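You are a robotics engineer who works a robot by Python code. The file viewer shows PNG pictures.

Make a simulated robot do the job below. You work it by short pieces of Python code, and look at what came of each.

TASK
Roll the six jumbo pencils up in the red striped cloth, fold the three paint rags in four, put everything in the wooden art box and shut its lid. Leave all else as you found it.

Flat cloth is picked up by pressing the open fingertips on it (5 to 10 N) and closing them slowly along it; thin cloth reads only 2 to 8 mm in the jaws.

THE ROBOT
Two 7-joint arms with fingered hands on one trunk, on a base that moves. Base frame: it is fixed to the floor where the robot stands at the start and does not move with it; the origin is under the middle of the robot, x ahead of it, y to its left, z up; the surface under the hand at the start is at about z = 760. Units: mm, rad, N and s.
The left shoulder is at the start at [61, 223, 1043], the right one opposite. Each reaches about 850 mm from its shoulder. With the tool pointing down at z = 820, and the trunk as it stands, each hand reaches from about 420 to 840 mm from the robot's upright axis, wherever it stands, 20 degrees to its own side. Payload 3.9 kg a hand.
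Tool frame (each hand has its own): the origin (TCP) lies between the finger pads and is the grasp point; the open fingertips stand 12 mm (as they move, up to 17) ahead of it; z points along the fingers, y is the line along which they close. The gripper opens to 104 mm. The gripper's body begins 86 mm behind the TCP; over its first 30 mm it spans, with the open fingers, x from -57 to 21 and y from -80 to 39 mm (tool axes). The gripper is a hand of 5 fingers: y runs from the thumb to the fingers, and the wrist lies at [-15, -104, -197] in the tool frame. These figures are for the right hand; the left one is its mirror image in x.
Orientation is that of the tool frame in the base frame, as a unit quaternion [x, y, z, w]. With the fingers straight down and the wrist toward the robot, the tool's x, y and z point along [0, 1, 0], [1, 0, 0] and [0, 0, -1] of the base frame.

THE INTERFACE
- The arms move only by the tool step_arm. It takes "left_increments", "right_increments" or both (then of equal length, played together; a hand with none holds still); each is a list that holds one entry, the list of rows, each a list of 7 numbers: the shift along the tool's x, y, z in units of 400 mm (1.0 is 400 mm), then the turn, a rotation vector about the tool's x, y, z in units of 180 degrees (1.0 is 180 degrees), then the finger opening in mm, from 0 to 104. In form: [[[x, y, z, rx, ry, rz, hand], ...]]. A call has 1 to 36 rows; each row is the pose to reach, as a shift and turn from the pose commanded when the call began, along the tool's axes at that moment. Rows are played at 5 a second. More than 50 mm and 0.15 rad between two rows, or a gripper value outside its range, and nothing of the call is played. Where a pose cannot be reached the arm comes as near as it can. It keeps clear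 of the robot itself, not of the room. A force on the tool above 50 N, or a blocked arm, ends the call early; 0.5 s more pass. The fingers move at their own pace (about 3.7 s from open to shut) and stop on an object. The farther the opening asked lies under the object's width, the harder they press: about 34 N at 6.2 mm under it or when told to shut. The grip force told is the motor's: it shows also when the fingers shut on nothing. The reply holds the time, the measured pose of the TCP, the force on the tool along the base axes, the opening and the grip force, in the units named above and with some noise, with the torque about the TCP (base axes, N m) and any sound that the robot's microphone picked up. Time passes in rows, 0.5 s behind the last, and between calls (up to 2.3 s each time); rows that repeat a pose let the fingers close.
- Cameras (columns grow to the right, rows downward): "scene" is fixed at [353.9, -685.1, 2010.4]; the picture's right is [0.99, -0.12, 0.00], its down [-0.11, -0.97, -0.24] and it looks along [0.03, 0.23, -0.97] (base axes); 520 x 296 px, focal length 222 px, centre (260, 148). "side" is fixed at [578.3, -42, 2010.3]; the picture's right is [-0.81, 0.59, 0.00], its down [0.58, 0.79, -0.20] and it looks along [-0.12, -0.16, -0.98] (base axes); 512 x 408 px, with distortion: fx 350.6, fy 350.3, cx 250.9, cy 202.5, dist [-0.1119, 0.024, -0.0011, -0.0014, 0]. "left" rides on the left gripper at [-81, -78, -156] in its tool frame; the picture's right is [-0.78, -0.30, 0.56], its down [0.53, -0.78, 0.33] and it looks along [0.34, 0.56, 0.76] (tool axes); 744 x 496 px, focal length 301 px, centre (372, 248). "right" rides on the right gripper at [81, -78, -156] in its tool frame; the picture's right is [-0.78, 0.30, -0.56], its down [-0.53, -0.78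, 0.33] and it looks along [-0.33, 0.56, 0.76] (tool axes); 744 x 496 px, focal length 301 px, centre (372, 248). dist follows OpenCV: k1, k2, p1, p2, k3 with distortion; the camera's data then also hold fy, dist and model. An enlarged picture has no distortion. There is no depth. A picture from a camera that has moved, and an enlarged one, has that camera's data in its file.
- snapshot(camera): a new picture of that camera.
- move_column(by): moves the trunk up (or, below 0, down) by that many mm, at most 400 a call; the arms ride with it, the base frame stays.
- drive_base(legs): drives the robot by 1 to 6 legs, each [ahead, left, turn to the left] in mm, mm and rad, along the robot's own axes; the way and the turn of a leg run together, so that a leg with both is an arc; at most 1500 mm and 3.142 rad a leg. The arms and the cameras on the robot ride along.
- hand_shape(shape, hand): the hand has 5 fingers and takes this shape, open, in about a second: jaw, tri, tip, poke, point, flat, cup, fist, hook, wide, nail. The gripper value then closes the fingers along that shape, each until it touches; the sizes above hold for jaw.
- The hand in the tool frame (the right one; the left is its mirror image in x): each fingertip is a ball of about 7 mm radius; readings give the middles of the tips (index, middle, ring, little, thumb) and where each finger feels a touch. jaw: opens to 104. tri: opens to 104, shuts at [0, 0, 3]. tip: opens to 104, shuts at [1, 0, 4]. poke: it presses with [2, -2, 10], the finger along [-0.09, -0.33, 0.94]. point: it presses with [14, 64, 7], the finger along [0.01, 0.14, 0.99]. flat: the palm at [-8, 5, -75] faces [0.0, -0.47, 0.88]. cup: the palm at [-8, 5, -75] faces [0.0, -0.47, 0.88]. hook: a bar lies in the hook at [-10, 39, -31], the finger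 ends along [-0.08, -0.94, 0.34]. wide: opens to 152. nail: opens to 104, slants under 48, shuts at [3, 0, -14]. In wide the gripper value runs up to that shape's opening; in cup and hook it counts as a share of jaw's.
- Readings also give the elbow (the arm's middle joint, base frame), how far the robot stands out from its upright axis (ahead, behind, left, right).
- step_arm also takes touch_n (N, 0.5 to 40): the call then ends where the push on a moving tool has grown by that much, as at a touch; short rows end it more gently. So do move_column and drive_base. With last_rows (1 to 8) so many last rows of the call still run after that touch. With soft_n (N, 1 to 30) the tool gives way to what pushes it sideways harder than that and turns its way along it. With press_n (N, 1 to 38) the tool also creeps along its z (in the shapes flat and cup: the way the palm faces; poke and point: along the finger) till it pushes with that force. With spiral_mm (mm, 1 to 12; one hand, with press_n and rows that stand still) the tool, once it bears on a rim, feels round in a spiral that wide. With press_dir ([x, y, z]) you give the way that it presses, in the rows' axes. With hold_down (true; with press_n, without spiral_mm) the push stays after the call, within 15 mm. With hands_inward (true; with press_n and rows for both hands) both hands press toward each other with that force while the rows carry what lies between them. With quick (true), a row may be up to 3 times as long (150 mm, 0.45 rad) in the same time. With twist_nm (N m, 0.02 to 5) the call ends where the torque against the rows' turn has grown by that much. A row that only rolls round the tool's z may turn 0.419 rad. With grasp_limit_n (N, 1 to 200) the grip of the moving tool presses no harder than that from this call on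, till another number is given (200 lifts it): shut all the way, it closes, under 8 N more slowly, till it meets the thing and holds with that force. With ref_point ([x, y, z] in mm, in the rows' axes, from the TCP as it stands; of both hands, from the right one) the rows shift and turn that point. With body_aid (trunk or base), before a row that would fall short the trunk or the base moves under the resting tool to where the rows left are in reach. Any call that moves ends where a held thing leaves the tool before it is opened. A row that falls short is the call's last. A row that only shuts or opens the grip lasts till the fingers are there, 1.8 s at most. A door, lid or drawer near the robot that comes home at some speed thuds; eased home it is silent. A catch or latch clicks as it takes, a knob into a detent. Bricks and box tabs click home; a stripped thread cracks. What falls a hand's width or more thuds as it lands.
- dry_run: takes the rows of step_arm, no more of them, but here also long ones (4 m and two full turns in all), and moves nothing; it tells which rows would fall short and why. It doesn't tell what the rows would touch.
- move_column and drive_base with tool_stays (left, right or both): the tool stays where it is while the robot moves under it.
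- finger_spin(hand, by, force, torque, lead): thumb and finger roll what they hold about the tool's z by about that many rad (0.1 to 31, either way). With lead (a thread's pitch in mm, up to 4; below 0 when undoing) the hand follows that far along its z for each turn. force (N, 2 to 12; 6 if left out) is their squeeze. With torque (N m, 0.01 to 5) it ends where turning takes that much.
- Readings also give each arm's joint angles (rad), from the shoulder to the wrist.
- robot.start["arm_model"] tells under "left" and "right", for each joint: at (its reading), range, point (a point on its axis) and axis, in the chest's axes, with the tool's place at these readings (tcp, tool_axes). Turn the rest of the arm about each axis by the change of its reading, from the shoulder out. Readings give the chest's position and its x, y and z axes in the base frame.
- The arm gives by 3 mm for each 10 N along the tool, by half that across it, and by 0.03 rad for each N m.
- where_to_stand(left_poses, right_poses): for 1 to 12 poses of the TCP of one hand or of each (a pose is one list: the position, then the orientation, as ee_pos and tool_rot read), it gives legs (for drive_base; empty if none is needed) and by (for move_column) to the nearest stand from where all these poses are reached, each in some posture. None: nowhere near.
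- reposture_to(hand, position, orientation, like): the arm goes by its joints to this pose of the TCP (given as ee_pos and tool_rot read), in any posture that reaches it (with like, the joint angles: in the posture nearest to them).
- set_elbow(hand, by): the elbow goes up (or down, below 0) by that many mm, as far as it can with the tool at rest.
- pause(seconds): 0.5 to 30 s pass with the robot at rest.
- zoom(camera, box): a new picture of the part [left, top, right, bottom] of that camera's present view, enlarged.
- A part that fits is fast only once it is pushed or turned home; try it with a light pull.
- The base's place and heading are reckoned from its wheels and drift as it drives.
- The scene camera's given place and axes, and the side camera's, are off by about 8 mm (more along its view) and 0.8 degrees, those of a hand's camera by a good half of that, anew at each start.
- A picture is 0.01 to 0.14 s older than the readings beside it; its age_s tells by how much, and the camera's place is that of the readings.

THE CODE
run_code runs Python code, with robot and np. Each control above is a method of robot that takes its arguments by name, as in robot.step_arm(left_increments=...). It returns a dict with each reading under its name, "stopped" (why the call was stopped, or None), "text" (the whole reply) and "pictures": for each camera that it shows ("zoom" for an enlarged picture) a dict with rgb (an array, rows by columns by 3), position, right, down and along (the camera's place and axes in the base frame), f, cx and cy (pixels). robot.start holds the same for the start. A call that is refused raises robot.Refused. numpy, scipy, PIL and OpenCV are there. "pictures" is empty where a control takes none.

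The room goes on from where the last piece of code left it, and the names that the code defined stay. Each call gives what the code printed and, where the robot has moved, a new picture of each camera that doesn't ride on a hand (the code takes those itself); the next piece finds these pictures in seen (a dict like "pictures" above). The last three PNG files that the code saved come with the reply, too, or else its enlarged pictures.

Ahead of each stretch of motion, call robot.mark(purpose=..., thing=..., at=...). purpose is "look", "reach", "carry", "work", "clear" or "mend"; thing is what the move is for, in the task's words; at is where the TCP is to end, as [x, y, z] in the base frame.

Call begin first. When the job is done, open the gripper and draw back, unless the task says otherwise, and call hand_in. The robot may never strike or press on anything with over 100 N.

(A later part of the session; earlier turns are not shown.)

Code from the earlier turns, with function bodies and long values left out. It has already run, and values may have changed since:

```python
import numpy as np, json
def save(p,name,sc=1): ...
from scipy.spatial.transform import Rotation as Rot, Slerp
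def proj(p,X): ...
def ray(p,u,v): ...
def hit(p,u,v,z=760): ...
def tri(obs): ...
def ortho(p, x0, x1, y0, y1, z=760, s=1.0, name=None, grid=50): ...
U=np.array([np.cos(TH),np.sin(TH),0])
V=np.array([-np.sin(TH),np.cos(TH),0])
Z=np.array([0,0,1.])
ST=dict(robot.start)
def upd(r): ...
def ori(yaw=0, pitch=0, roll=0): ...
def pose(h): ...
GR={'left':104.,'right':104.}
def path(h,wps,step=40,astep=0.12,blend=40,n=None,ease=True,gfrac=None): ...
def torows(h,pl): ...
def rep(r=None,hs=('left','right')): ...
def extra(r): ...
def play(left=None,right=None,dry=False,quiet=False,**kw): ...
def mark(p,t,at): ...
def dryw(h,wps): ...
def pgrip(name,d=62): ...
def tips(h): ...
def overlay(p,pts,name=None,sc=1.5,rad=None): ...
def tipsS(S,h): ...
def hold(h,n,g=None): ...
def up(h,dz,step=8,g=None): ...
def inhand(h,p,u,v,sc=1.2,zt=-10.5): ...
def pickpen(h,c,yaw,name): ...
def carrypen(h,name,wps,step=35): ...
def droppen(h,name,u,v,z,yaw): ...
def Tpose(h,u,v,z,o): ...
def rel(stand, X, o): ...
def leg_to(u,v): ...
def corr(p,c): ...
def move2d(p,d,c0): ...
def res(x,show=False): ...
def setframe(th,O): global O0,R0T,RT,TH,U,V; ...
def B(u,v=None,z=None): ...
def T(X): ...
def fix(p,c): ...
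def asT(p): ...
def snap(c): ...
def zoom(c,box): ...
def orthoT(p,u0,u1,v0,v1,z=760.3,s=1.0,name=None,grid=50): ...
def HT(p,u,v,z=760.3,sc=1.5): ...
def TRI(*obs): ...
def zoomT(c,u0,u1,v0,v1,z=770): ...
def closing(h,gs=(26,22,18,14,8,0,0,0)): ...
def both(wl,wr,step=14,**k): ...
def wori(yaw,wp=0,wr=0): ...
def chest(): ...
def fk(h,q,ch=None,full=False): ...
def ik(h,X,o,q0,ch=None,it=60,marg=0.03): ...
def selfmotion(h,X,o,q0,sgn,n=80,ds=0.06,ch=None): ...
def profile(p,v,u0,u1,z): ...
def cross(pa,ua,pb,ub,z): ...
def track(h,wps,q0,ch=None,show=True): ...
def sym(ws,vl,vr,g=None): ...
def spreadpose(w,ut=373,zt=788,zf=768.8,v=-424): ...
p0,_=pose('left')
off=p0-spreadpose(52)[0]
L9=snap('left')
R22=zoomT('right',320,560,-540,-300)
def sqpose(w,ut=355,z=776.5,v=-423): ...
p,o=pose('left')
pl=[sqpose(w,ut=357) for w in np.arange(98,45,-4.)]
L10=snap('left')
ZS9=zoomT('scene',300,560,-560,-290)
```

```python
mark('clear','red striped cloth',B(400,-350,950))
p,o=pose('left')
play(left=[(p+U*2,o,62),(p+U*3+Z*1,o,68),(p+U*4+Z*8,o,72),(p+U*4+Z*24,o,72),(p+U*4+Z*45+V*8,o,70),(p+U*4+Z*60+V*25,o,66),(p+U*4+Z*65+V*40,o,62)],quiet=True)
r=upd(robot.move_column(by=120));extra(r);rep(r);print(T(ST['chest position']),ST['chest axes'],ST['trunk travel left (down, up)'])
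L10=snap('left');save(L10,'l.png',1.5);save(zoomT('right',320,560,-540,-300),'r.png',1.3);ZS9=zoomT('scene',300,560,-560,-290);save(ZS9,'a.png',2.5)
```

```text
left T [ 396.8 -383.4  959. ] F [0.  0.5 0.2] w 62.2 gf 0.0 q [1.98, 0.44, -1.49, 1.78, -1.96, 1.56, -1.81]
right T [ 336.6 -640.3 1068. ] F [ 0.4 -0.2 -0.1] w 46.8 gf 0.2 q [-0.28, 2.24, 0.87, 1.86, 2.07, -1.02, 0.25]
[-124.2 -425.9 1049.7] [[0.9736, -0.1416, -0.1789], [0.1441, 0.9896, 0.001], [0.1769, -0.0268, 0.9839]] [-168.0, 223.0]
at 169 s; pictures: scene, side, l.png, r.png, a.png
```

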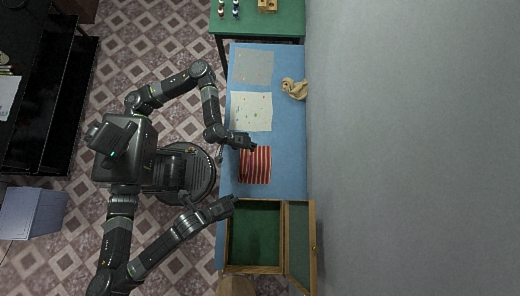

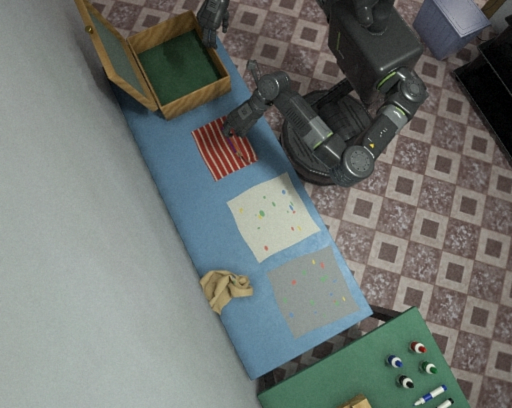

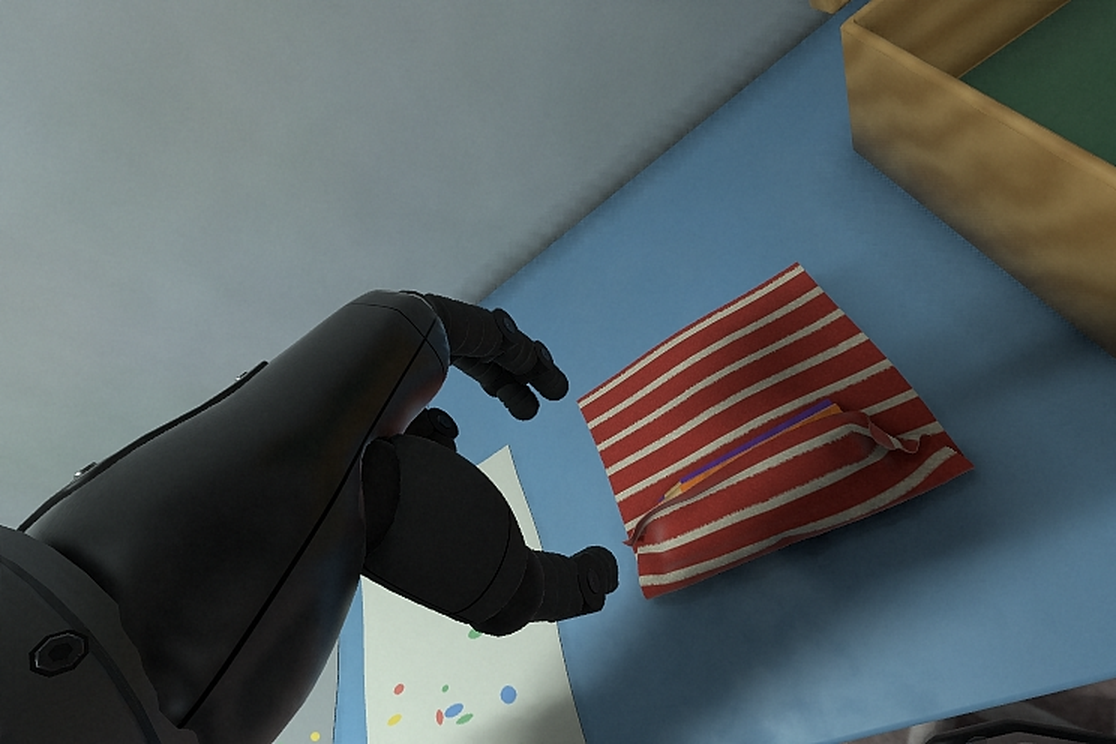

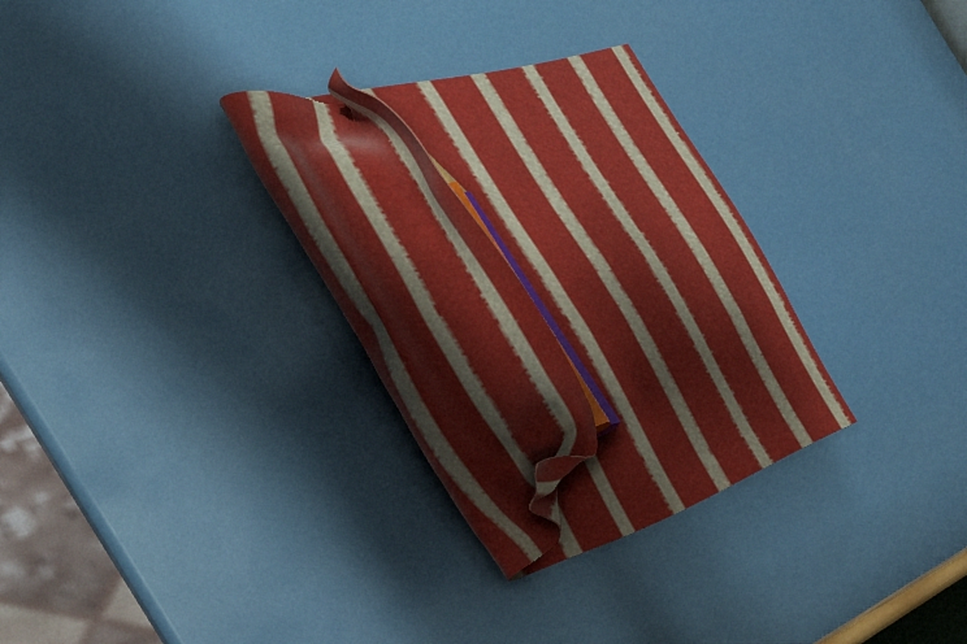

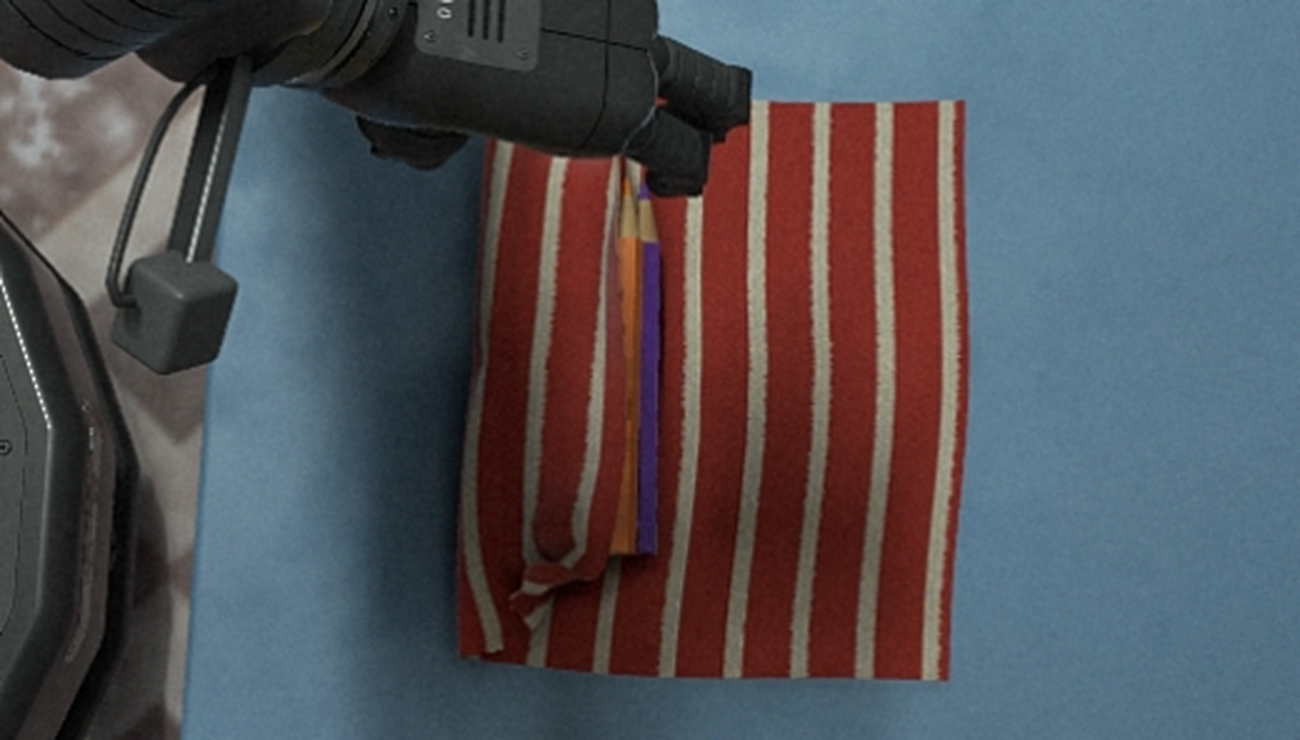

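```python
def swing(h,X,o,like):
    q1=track(h,[(X,o)],like,show=False)[0]; q0=np.array(ST[h+'_joint angles'])
    P=np.array([[T(fk(h,q0+(q1-q0)*t)[0]),T(fk(h,q0+(q1-q0)*t,full=True)[2][3]),T(fk(h,q0+(q1-q0)*t,full=True)[2][5])] for t in np.linspace(0,1,9)])
    print(h,np.round(q1,2).tolist());print(P.reshape(9,9).round(0)); return q1
qL=swing('left',B(470,-320,900),wori(-55),[1.5,.6,-1.4,1.5,1.2,-.9,0]); qR=swing('right',B(450,-520,930),wori(55),[1.5,.6,-1.4,1.5,1.2,-.9,0])
print(HT(L10,578,401),HT(L10,798,263),HT(ZS9,965,101,760.3,2.5),HT(ZS9,949,681,760.3,2.5))
```

```text
left [1.66, 0.58, -1.25, 1.38, 1.57, -1.19, -0.2]
[[ 395. -382.  960.  211.  -79. 1113.  291. -368. 1157.]
 [ 338. -474.  967.  211.  -74. 1101.  310. -355. 1155.]
 [ 312. -538. 1047.  211.  -68. 1090.  328. -341. 1151.]
 [ 353. -548. 1151.  210.  -63. 1079.  346. -325. 1146.]
 [ 450. -502. 1209.  208.  -58. 1067.  364. -308. 1139.]
 [ 550. -425. 1182.  206.  -52. 1056.  380. -289. 1131.]
 [ 598. -356. 1083.  204.  -47. 1045.  396. -269. 1121.]
 [ 566. -322.  968.  201.  -41. 1035.  410. -248. 1110.]
 [ 470. -320.  900.  197.  -36. 1024.  422. -226. 1097.]]
right [1.71, 0.6, -1.24, 1.46, 1.58, -1.23, -0.12]
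[[ 335. -638. 1070.   21. -895. 1230.  253. -704. 1267.]
 [ 340. -754. 1081.  -37. -935. 1193.  230. -813. 1267.]
 [ 332. -836. 1057.  -70. -962. 1134.  210. -901. 1232.]
 [ 336. -869. 1007.  -72. -974. 1068.  211. -951. 1174.]
 [ 358. -848.  954.  -42. -970. 1008.  242. -955. 1113.]
 [ 393. -784.  918.   13. -951.  970.  296. -912. 1073.]
 [ 424. -693.  906.   81. -917.  962.  353. -832. 1066.]
 [ 443. -598.  913.  146. -872.  987.  392. -727. 1089.]
 [ 450. -520.  930.  195. -817. 1040.  402. -614. 1127.]]
[ 539.7 -316.8  760.3] [ 536.7 -534.9  760.3] [ 540.3 -316.8  760.3] [ 536.3 -536.2  760.3]
at 169 s; pictures: none, as the robot has not moved
```

```python
mark('reach','red striped cloth',B(505,-349,810))
m=path('left',[(B(480,-340,900),wori(-35)),(B(505,-346,815),wori(-44),46)],step=35);r=play(left=m,dry=True)
if 'every row' in r['text']:
    play(left=m)
    mark('reach','red striped cloth',B(460,-525,955))
    r=upd(robot.reposture_to(hand='right',position=B(460,-525,955).tolist(),orientation=wori(48).as_quat().tolist(),like=qR.tolist()));extra(r);rep(r)
    print(T(ST['right_elbow']))
```

```text
DRY left hand would fall short: row 9, 10 (row 9: joint 7 at its end (1 is at the shoulder); short by 16.0 mm and 0.035 rad; another posture of the arm reaches the last pose; with body_aid the robot looks for a place from which the rows are in reach)
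left fingertips at the last pose, as now bent (base frame): [[464.0, -453.0, 813.0], [478.0, -443.0, 813.0], [463.0, -397.0, 872.0], [472.0, -389.0, 878.0], [424.0, -387.0, 814.0]]
at 169 s; pictures: scene, side
```

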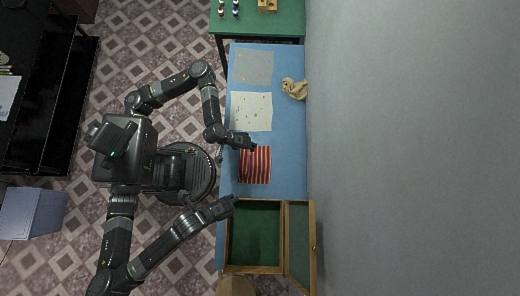

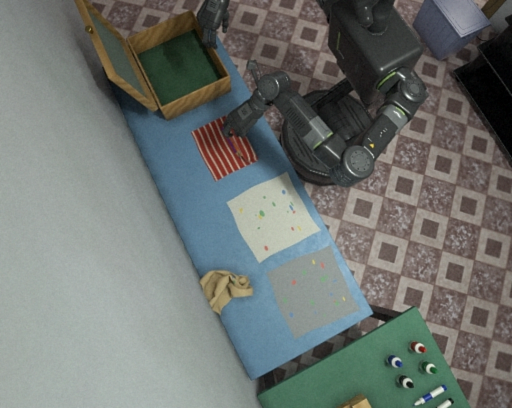

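```python
mark('reach','red striped cloth',B(445,-310,920))
try:
    r=upd(robot.reposture_to(hand='left',position=B(445,-310,920).tolist(),orientation=wori(-50).as_quat().tolist(),like=qL.tolist()));extra(r);rep(r)
    mark('reach','red striped cloth',B(450,-525,955))
    r=upd(robot.reposture_to(hand='right',position=B(450,-525,955).tolist(),orientation=wori(50).as_quat().tolist(),like=qR.tolist()));extra(r);rep(r)
except robot.Refused as e: print('refused',e)
print(T(ST['left_elbow']),T(ST['right_elbow']))
```

```text
left T [ 445.1 -309.9  920.5] F [ 0.   0.4 -0.2] w 62.2 gf 0.1 q [1.64, 0.65, -1.15, 1.53, 1.48, -1.27, -0.02]
right T [ 335.5 -639.8 1069.4] F [ 0.2  0.  -0.2] w 46.8 gf 0.1 q [-0.28, 2.24, 0.87, 1.85, 2.08, -1.03, 0.25]
left T [ 445.1 -309.6  920.2] F [ 0.   0.5 -0.3] w 62.2 gf 0.0 q [1.64, 0.65, -1.15, 1.54, 1.48, -1.27, -0.02]
right T [ 450.3 -525.   955.4] F [ 0.2 -0.1  0. ] w 46.8 gf 0.0 q [1.69, 0.59, -1.12, 1.48, 1.49, -1.33, -0.01]
[ 183.6  -18.4 1019.9] [ 195.7 -814.  1035. ]
at 179 s; pictures: scene, side
```

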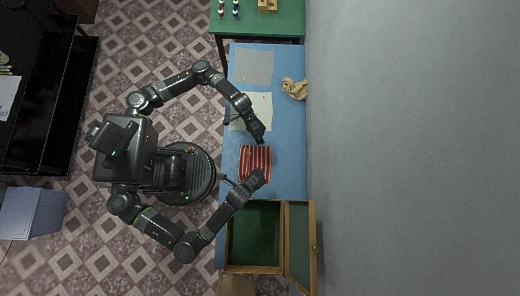

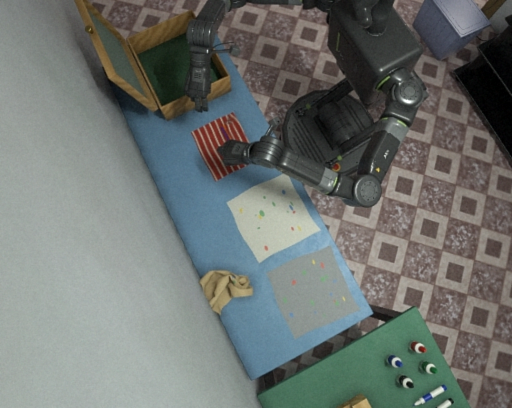

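```python
mark('reach','red striped cloth',B(502,-502,772))
m=both([(B(505,-350,830),wori(-45),46),(B(505.5,-350,775),wori(-45),46)],[(B(502,-503,835),wori(45),46),(B(502,-502.5,775),wori(45),46)],step=25)
r=play(**m,dry=True)
def pinchrows(h,w0,shift,fin=4):
    p,o=pose(h); ws=list(np.arange(w0-4,11,-4.))+[7]; out=[(p+shift*(w0-w)/(w0-3),o,w) for w in ws]
    return out+[(p+shift,o,0)]*fin
if 'every row' in r['text']:
    play(**m,quiet=True)
    play(left=hold('left',3),right=hold('right',3),press_n=5.5)
    mark('work','red striped cloth',B(492,-492,772))
    play(left=pinchrows('left',46,-10*U-10*V,3),right=pinchrows('right',46,-10*U+10*V,3),press_n=5.5,grasp_limit_n=20)
    print(ST['left_fingertips'],ST['right_fingertips'])
    L11=snap('left');R23=snap('right');save(L11,'l.png',1.5);save(R23,'r.png',1.5);save(zoomT('scene',300,560,-560,-290),'a.png',2.5)
```

```text
DRY every row is in reach
left fingertips at the last pose, as now bent (base frame): [[465.0, -457.0, 771.0], [479.0, -447.0, 771.0], [464.0, -401.0, 830.0], [473.0, -393.0, 836.0], [425.0, -391.0, 772.0]]
right fingertips at the last pose, as now bent (base frame): [[443.0, -547.0, 769.0], [454.0, -561.0, 770.0], [432.0, -597.0, 830.0], [438.0, -607.0, 837.0], [396.0, -593.0, 772.0]]
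  | left joints allow a turn about the tool's z of: [0.873, -2.269] / right joints allow a turn about the tool's z of: [2.269, -0.873]
left T [ 505.9 -350.6  772.2] F [-0.1  0.7  5.8] w 46.2 gf 0.0 q [1.44, 0.45, -1.26, 1.24, 1.28, -0.99, -0.05]
right T [ 501.9 -502.9  771.5] F [ 0.1 -0.1  4.5] w 46.0 gf 0.1 q [1.42, 0.46, -1.24, 1.26, 1.26, -1.0, -0.05]
  | left joints allow a turn about the tool's z of: [1.047, -2.269] / right joints allow a turn about the tool's z of: [2.269, -1.047]
left T [ 495.9 -359.6  772.2] F [-0.4  1.5  6.1] w 0.0 gf 20.1 q [1.44, 0.45, -1.27, 1.29, 1.25, -1.0, 0.0]
right T [ 491.3 -493.5  769.7] F [-1.1 -0.9  7.3] w 6.9 gf 19.2 q [1.41, 0.47, -1.24, 1.31, 1.23, -1.0, 0.0]
[[-8.9, 3.7, 3.6], [8.7, 3.2, 4.5], [24.5, -7.4, -56.8], [35.4, -8.2, -63.4], [-0.1, -3.4, 3.0]] [[7.7, 7.8, 2.2], [-8.6, 7.3, 1.8], [-25.1, -5.2, -64.5], [-37.4, -4.9, -70.3], [2.2, 1.9, -2.2]]
at 187 s; pictures: scene, side, l.png, r.png, a.png
```

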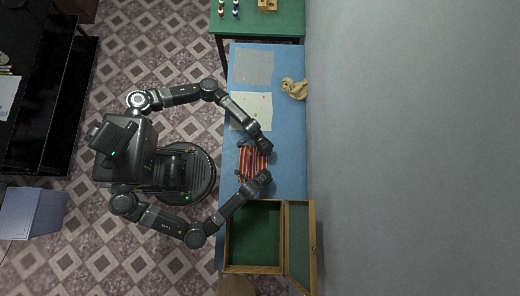

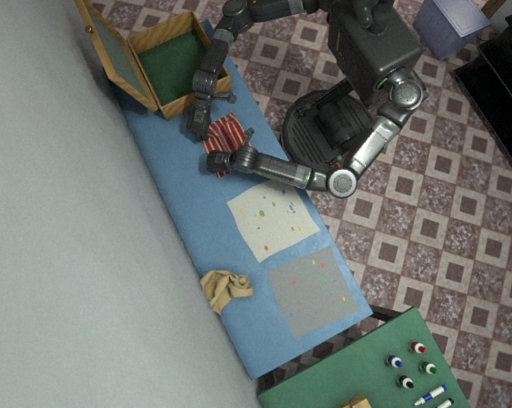

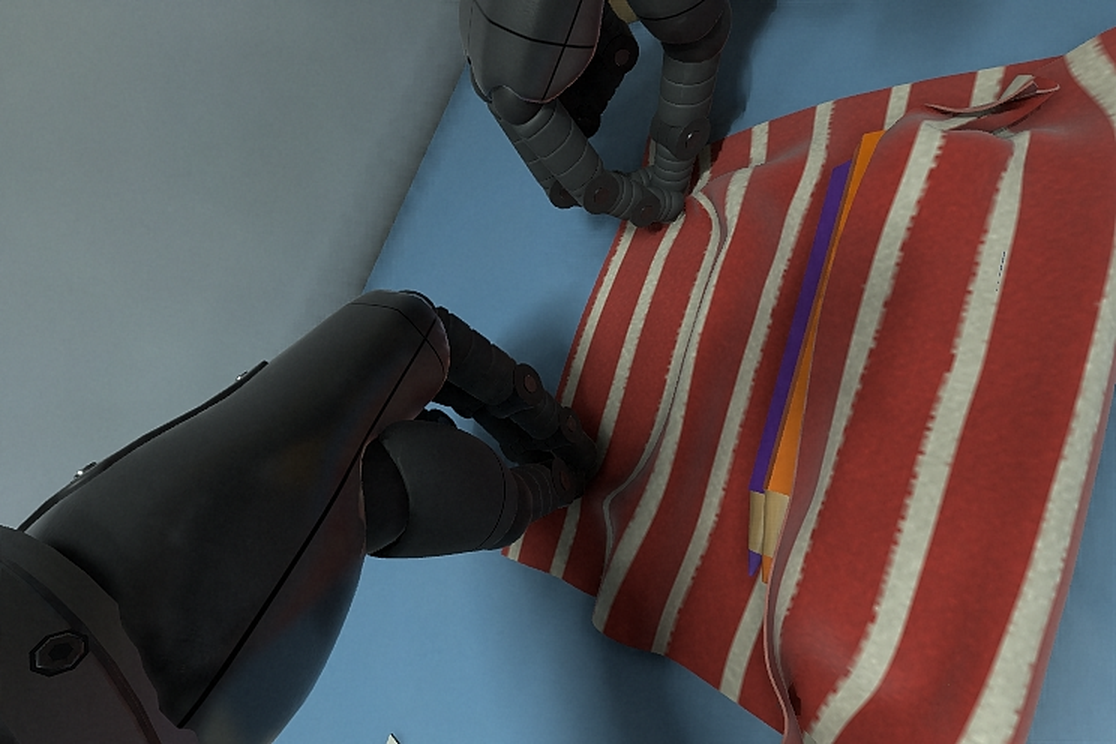

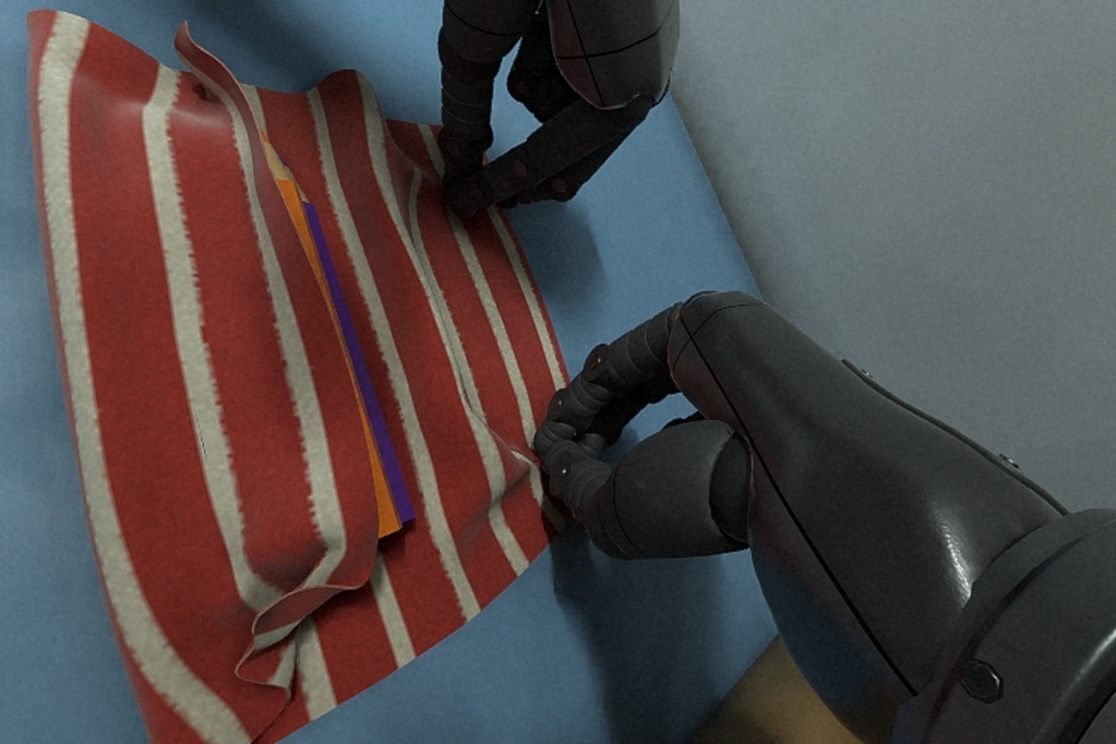

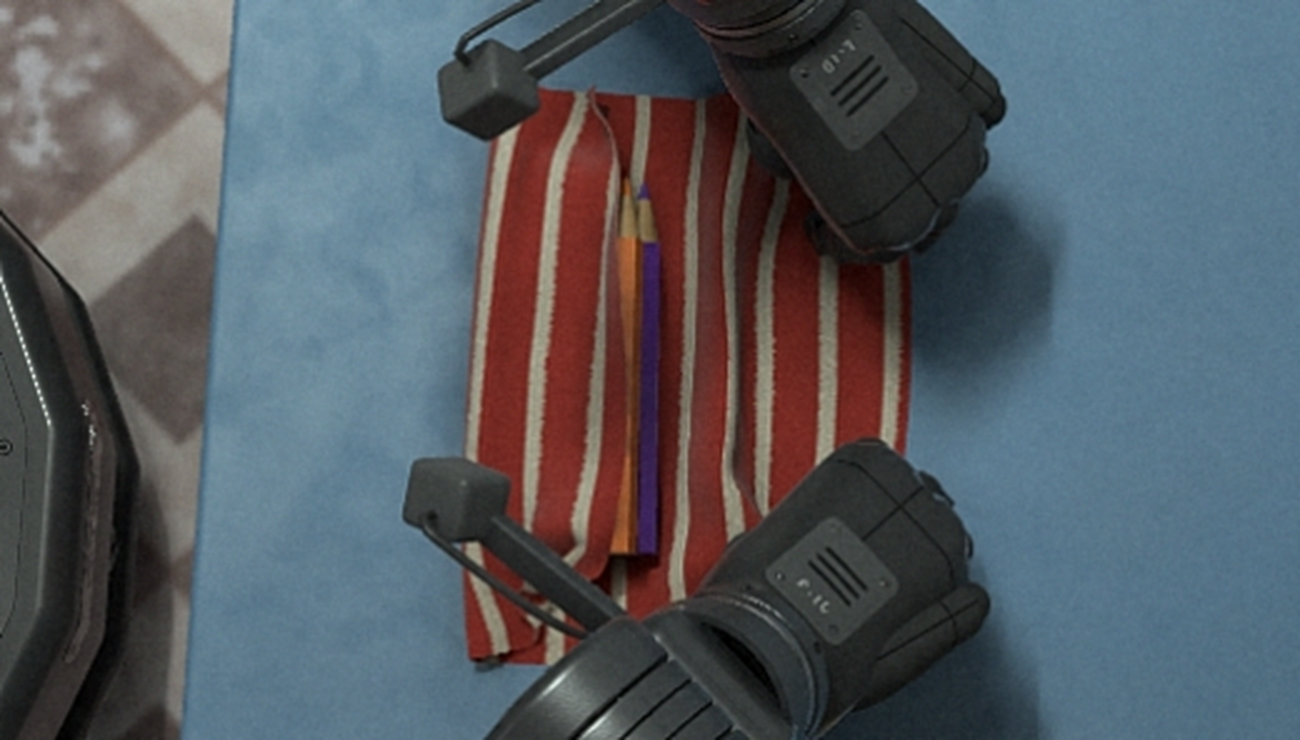

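```python
def tmom(h): return pose(h)[1].inv().apply(ST[h+'_moment']).round(3).tolist()
print(tmom('left'),tmom('right'),'corner',HT(L11,500,554))
mark('mend','red striped cloth',B(487,-358,785))
p,o=pose('left');pr_,or_=pose('right')
o2=ori(-56,1.5)
pl=[(p+Z*5,o,4),(p+Z*12,o,14)]+[(p+Z*16+(B(487,-358,788)-p-Z*16)*t,Slerp([0,1],Rot.concatenate([o,o2]))(t),g) for t,g in zip(np.linspace(.15,1,6),np.linspace(20,48,6))]
pr=[(pr_+Z*z,or_,0) for z in(2,5,8,11,14,16)]
play(left=pl,right=pr)
L11=snap('left');R23=snap('right');save(L11,'l.png',1.5);save(R23,'r.png',1.5)
```

```text
[0.082, -0.026, 0.01] [-0.018, 0.074, -0.02] corner [ 518.3 -316.4  760.3]
  | left joints allow a turn about the tool's z of: [0.873, -2.618] / right joints allow a turn about the tool's z of: [2.269, -1.047]
left T [ 487.2 -357.7  784.6] F [-0.1  0.1 -0.3] w 45.4 gf 0.1 q [1.43, 0.47, -1.21, 1.27, 1.42, -1.03, -0.29]
right T [ 491.9 -493.8  782.2] F [ 0.1 -0.4  0. ] w 6.1 gf 20.0 q [1.43, 0.47, -1.24, 1.33, 1.24, -1.03, 0.01]
at 189 s; pictures: scene, side, l.png, r.png
```

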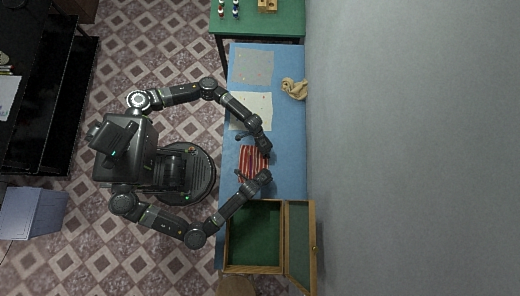

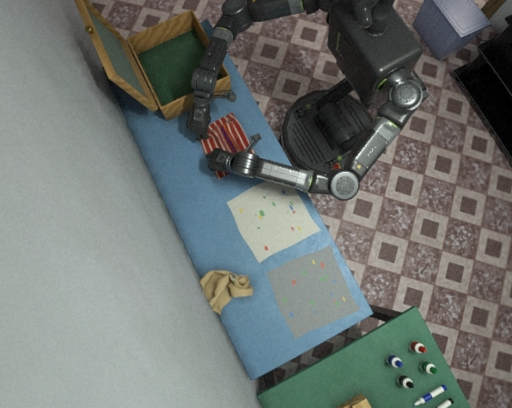

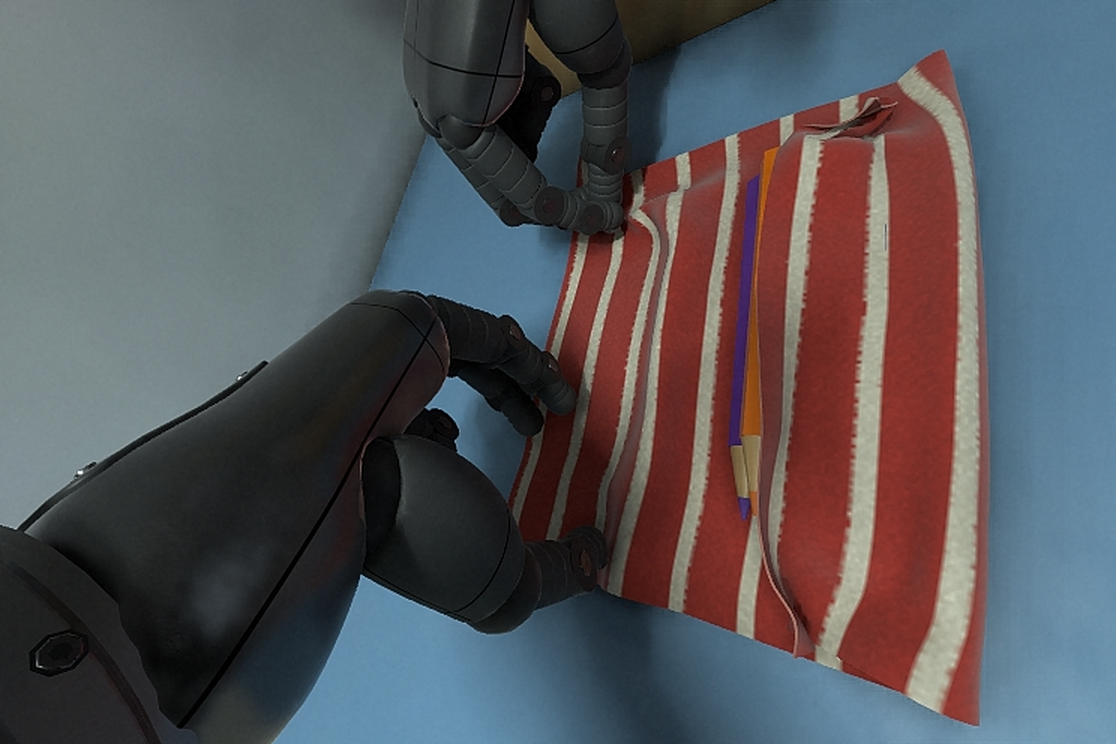

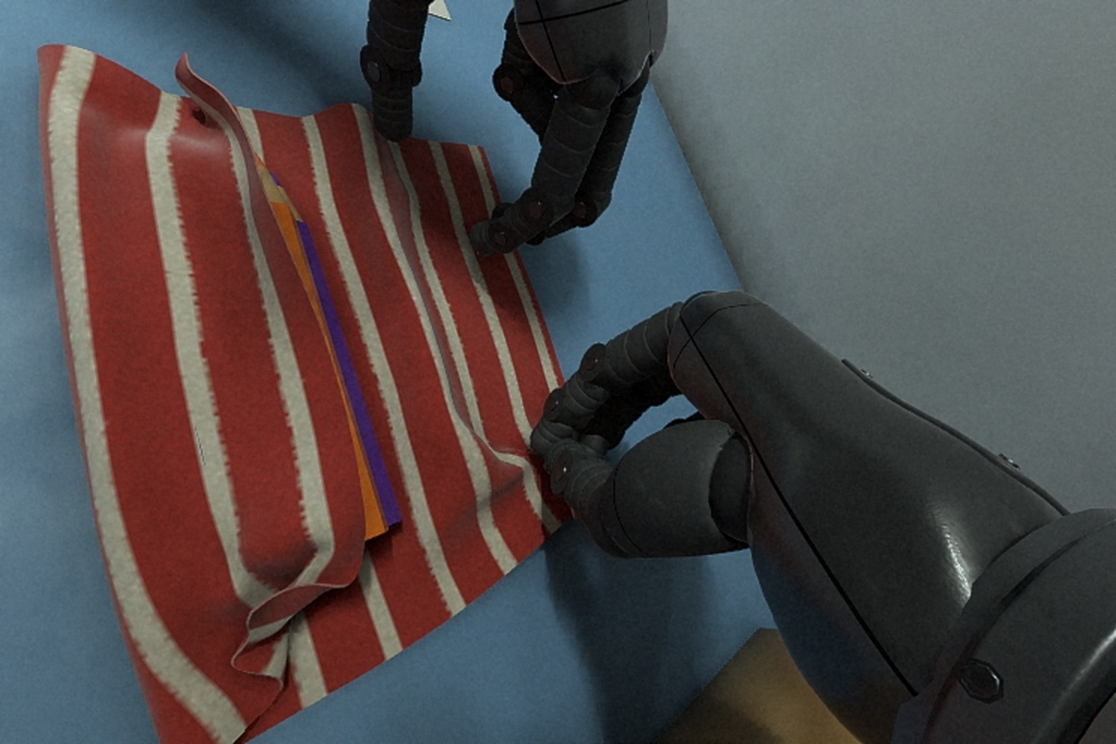

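```python
print('free moments',tmom('left'),tmom('right'))
mark('mend','red striped cloth',B(506,-505,772))
p,o=pose('right')
pr=[(p+Z*3,o,14)]+[(a,b,g) for (a,b,_),g in zip(path('right',[(B(484,-504,794),ori(22,-12))],n=6,ease=False),np.linspace(20,46,6))]
pl=path('left',[(B(485,-345,794),ori(-22,-12),46)],n=7,ease=False)
pr+=[(B(484,-504,z),ori(22,-12),46) for z in(787,781)];pl+=[(B(485,-345,z),ori(-22,-12),46) for z in(787,781)]
r=play(left=pl,right=pr,dry=True)
if 'every row' in r['text']:
    play(left=pl,right=pr,quiet=True); m0=(tmom('left'),tmom('right')); print(m0)
    play(left=hold('left',2),right=hold('right',2),press_n=4,quiet=True)
    a,b=pose('left'),pose('right')
    play(left=[(a[0]+U*d,a[1],46) for d in(5,11,17,22,25)],right=[(b[0]+U*d,b[1],46) for d in(5,11,17,22,25)],press_n=4)
    print(tmom('left'),tmom('right'))
    L11=snap('left');R23=snap('right');save(L11,'l.png',1.5);save(R23,'r.png',1.5)
```

```text
free moments [-0.041, -0.008, -0.01] [-0.016, 0.038, -0.02]
DRY every row is in reach
left fingertips at the last pose, as now bent (base frame): [[449.0, -437.0, 771.0], [458.0, -421.0, 771.0], [445.0, -395.0, 837.0], [451.0, -386.0, 843.0], [401.0, -399.0, 785.0]]
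right fingertips at the last pose, as now bent (base frame): [[409.0, -560.0, 776.0], [414.0, -579.0, 777.0], [420.0, -593.0, 846.0], [423.0, -604.0, 850.0], [408.0, -569.0, 782.0]]
([0.038, -0.103, 0.063], [-0.014, 0.015, -0.013])
  | left joints allow a turn about the tool's z of: [0.873, -1.396] / right joints allow a turn about the tool's z of: [1.396, -0.873]
left T [ 508.  -345.7  777.9] F [-0.6  0.8  5.8] w 45.8 gf 0.0 q [1.53, 0.33, -1.32, 1.13, 1.13, -1.23, 0.4]
right T [ 507.4 -503.7  777. ] F [-1.7 -0.6  6.3] w 45.1 gf 0.2 q [1.5, 0.32, -1.28, 1.13, 1.1, -1.25, 0.39]
[-0.042, -0.157, 0.093] [-0.189, 0.02, 0.016]
at 194 s; pictures: scene, side, l.png, r.png
```

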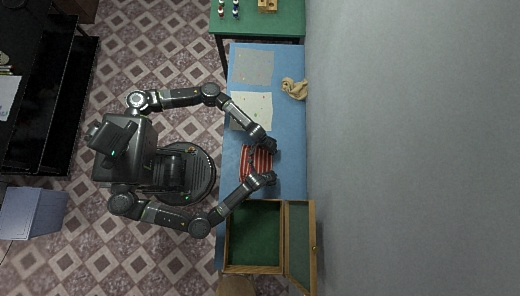

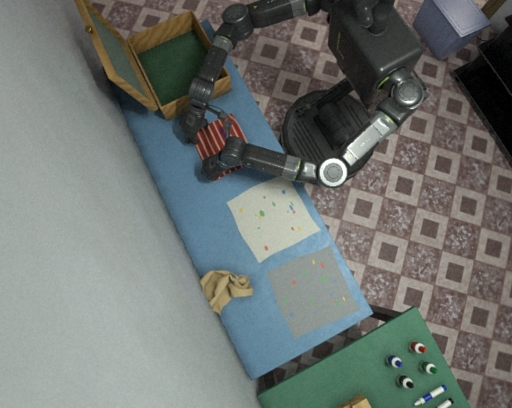

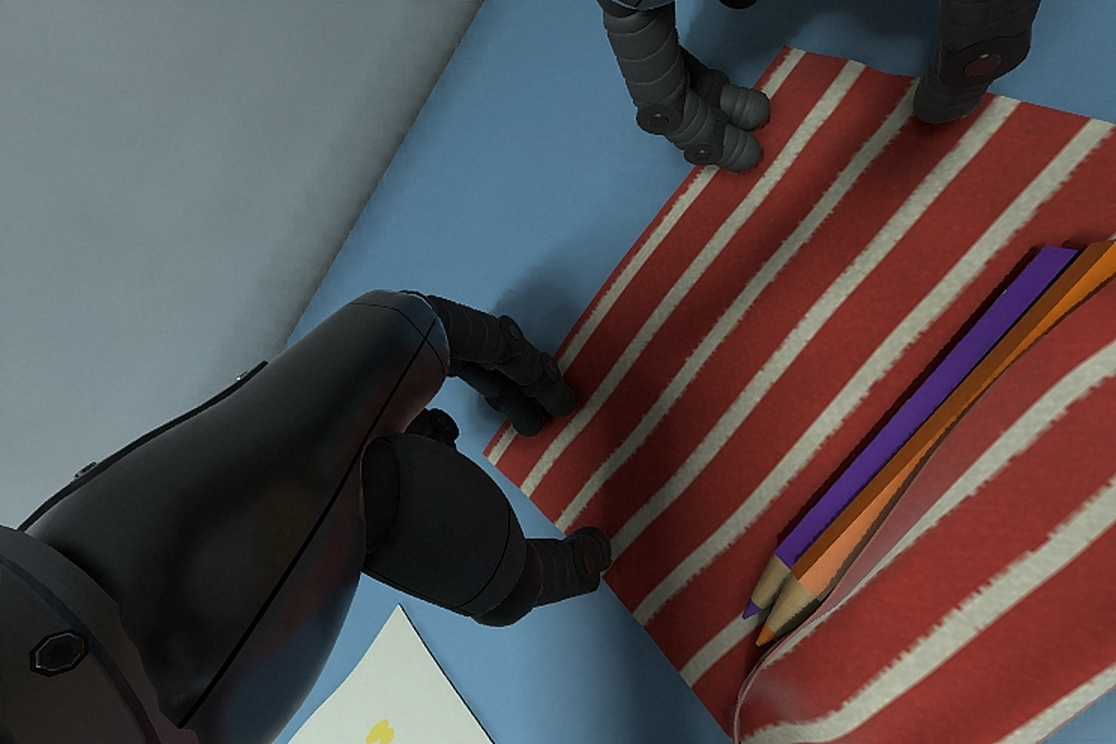

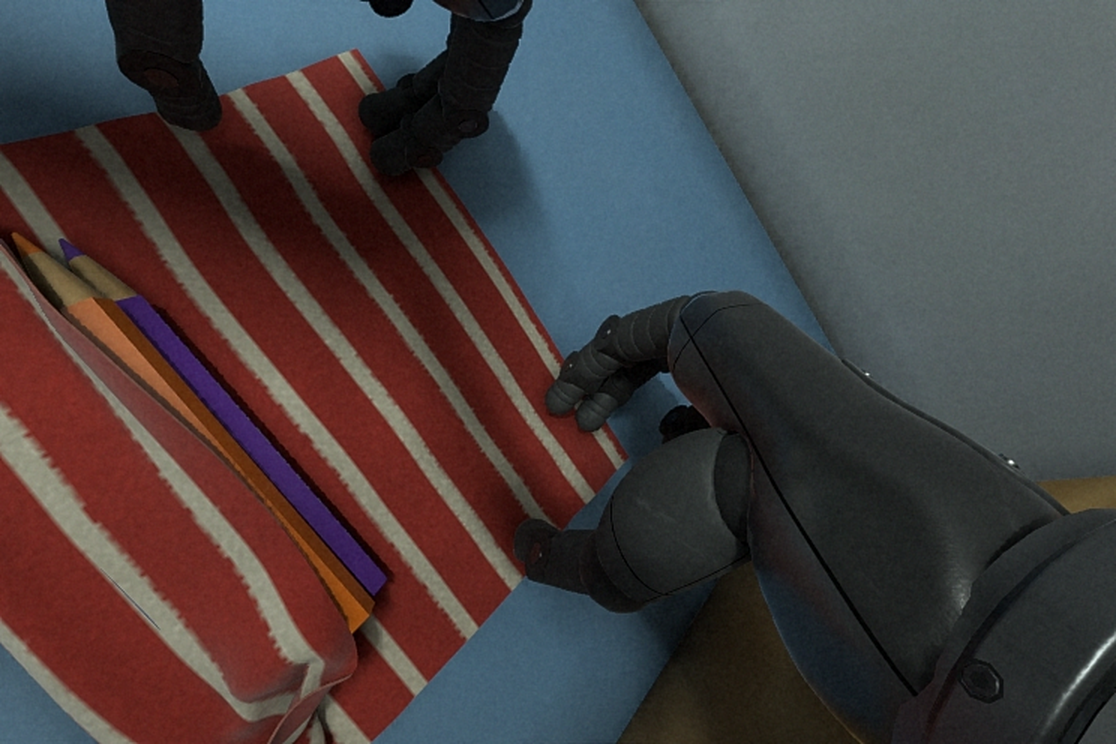

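```python
def pivot(h,o1,c,n=4,g=None,dz=0):
    p,o=pose(h); X=p+o.apply(c); sl=Slerp([0,1],Rot.concatenate([o,o1])); return [(X-sl(t).apply(c)+Z*dz*t,sl(t),GR[h] if g is None else g) for t in np.arange(1,n+1)/n]
cf=np.array([0,31,4.])
play(left=pivot('left',ori(-22,2),cf),right=pivot('right',ori(22,2),cf),press_n=6,quiet=True)
play(left=hold('left',3),right=hold('right',3),press_n=9)
print(tmom('left'),tmom('right')); print(T(tips('left'))[[0,1,4]],T(tips('right'))[[0,1,4]])
save(zoomT('left',455,555,-545,-470),'l.png',1.2);save(zoomT('right',455,555,-385,-310),'r.png',1.2)
```

```text
| left_touch: [-, -, -, -, [-2.8, -34.9, 12.8]] / right_touch: [-, -, -, -, [3.3, -34.7, 12.2]] / left joints allow a turn about the tool's z of: [1.396, -1.92] / right joints allow a turn about the tool's z of: [1.92, -1.396]
left T [ 506.4 -344.8  772.6] F [-0.8  0.8  9.2] w 47.0 gf 0.0 q [1.44, 0.47, -1.31, 1.39, 0.93, -1.04, 0.58]
right T [ 506.7 -504.7  772.4] F [ 0.2 -0.7  9.4] w 45.8 gf 0.0 q [1.41, 0.46, -1.27, 1.39, 0.91, -1.06, 0.55]
[0.307, -0.029, 0.01] [0.369, 0.051, -0.039]
[[ 530.7 -364.5  770. ]
 [ 538.1 -349.   769.9]
 [ 477.4 -333.6  768.6]] [[ 531.1 -484.9  769.1]
 [ 538.4 -501.4  769.2]
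 [ 478.  -516.6  769.2]]
at 196 s; pictures: scene, side, l.png, r.png
```

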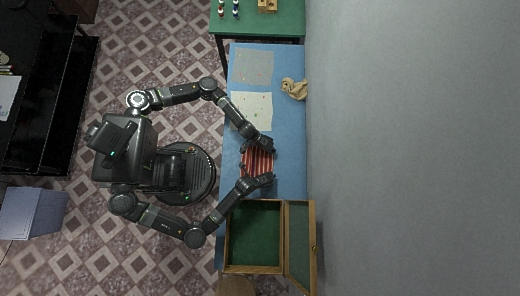

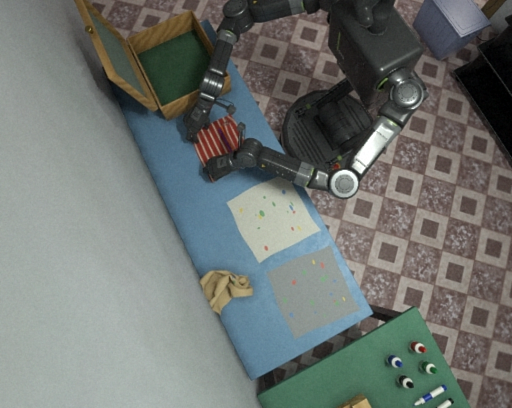

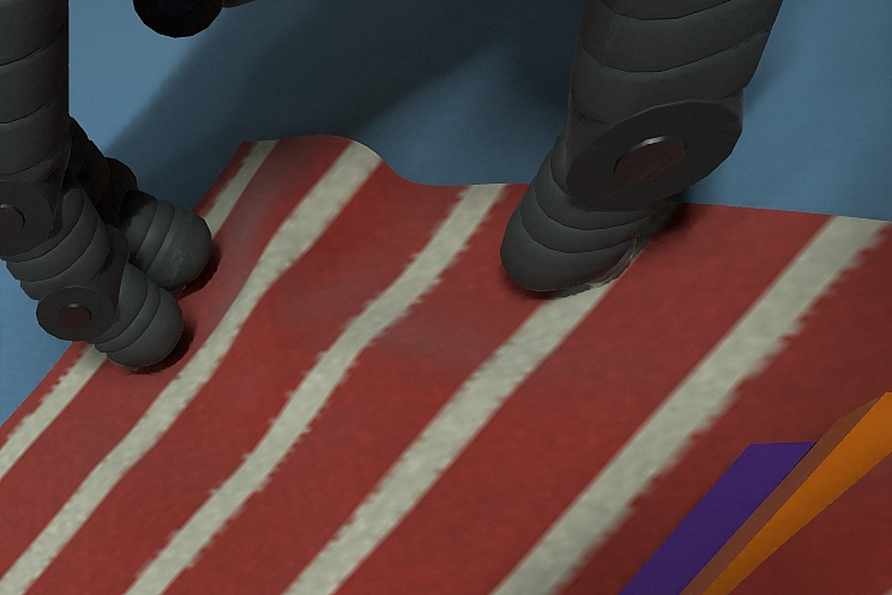

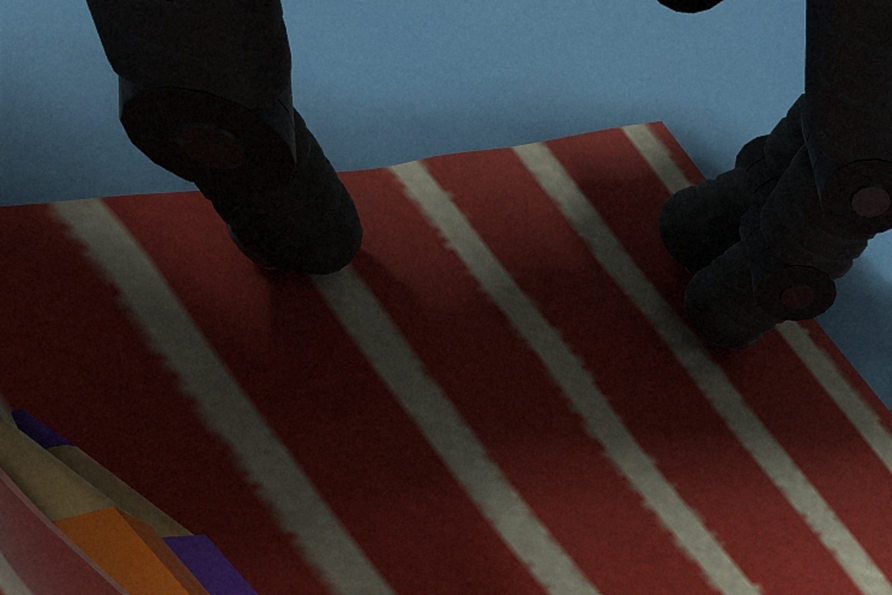

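```python
ct=np.array([0,-35,4.])
play(left=pivot('left',ori(-22,-0.3),ct,3),right=pivot('right',ori(22,-0.3),ct,3),press_n=10)
print(tmom('left'),tmom('right'))
mark('work','red striped cloth',B(488,-498,772))
pl=pinchrows('left',46,-18*U-6*V,3);pr=pinchrows('right',46,-18*U+6*V,3)
play(left=pl[:6],right=pr[:6],press_n=10,grasp_limit_n=25)
print(tmom('left'),tmom('right'))
L11=snap('left');R23=snap('right');save(L11,'l.png',1.5);save(R23,'r.png',1.5)
```

```text
| left_touch: [-, -, -, -, [-4.3, -35.3, 12.0]] / left joints allow a turn about the tool's z of: [1.222, -1.745] / right joints allow a turn about the tool's z of: [1.92, -1.222]
left T [ 507.8 -345.   772.1] F [-0.9  0.8  9.8] w 46.8 gf 0.1 q [1.45, 0.45, -1.31, 1.36, 0.96, -1.06, 0.55]
right T [ 507.1 -504.9  771.2] F [ 1.2 -1.5  8.9] w 46.6 gf 0.1 q [1.42, 0.45, -1.27, 1.36, 0.93, -1.09, 0.54]
[0.158, -0.046, 0.04] [0.059, 0.055, -0.07]
  | left_touch: [-, -, -, -, [-2.6, -21.1, 12.0]] / right_touch: [[6.4, 11.1, 9.8], -, -, -, -] / left joints allow a turn about the tool's z of: [1.396, -1.92] / right joints allow a turn about the tool's z of: [1.92, -1.396]
left T [ 499.  -348.   771.7] F [ 1.3  1.7 13.6] w 23.1 gf 0.1 q [1.44, 0.47, -1.31, 1.4, 0.94, -1.07, 0.58]
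right T [ 497.8 -500.2  768.8] F [ 2.4 -0.2  8.2] w 18.9 gf 8.5 q [1.4, 0.46, -1.27, 1.4, 0.91, -1.09, 0.57]
[-0.053, -0.131, 0.029] [-0.06, 0.078, 0.0]
at 199 s; pictures: scene, side, l.png, r.png
```

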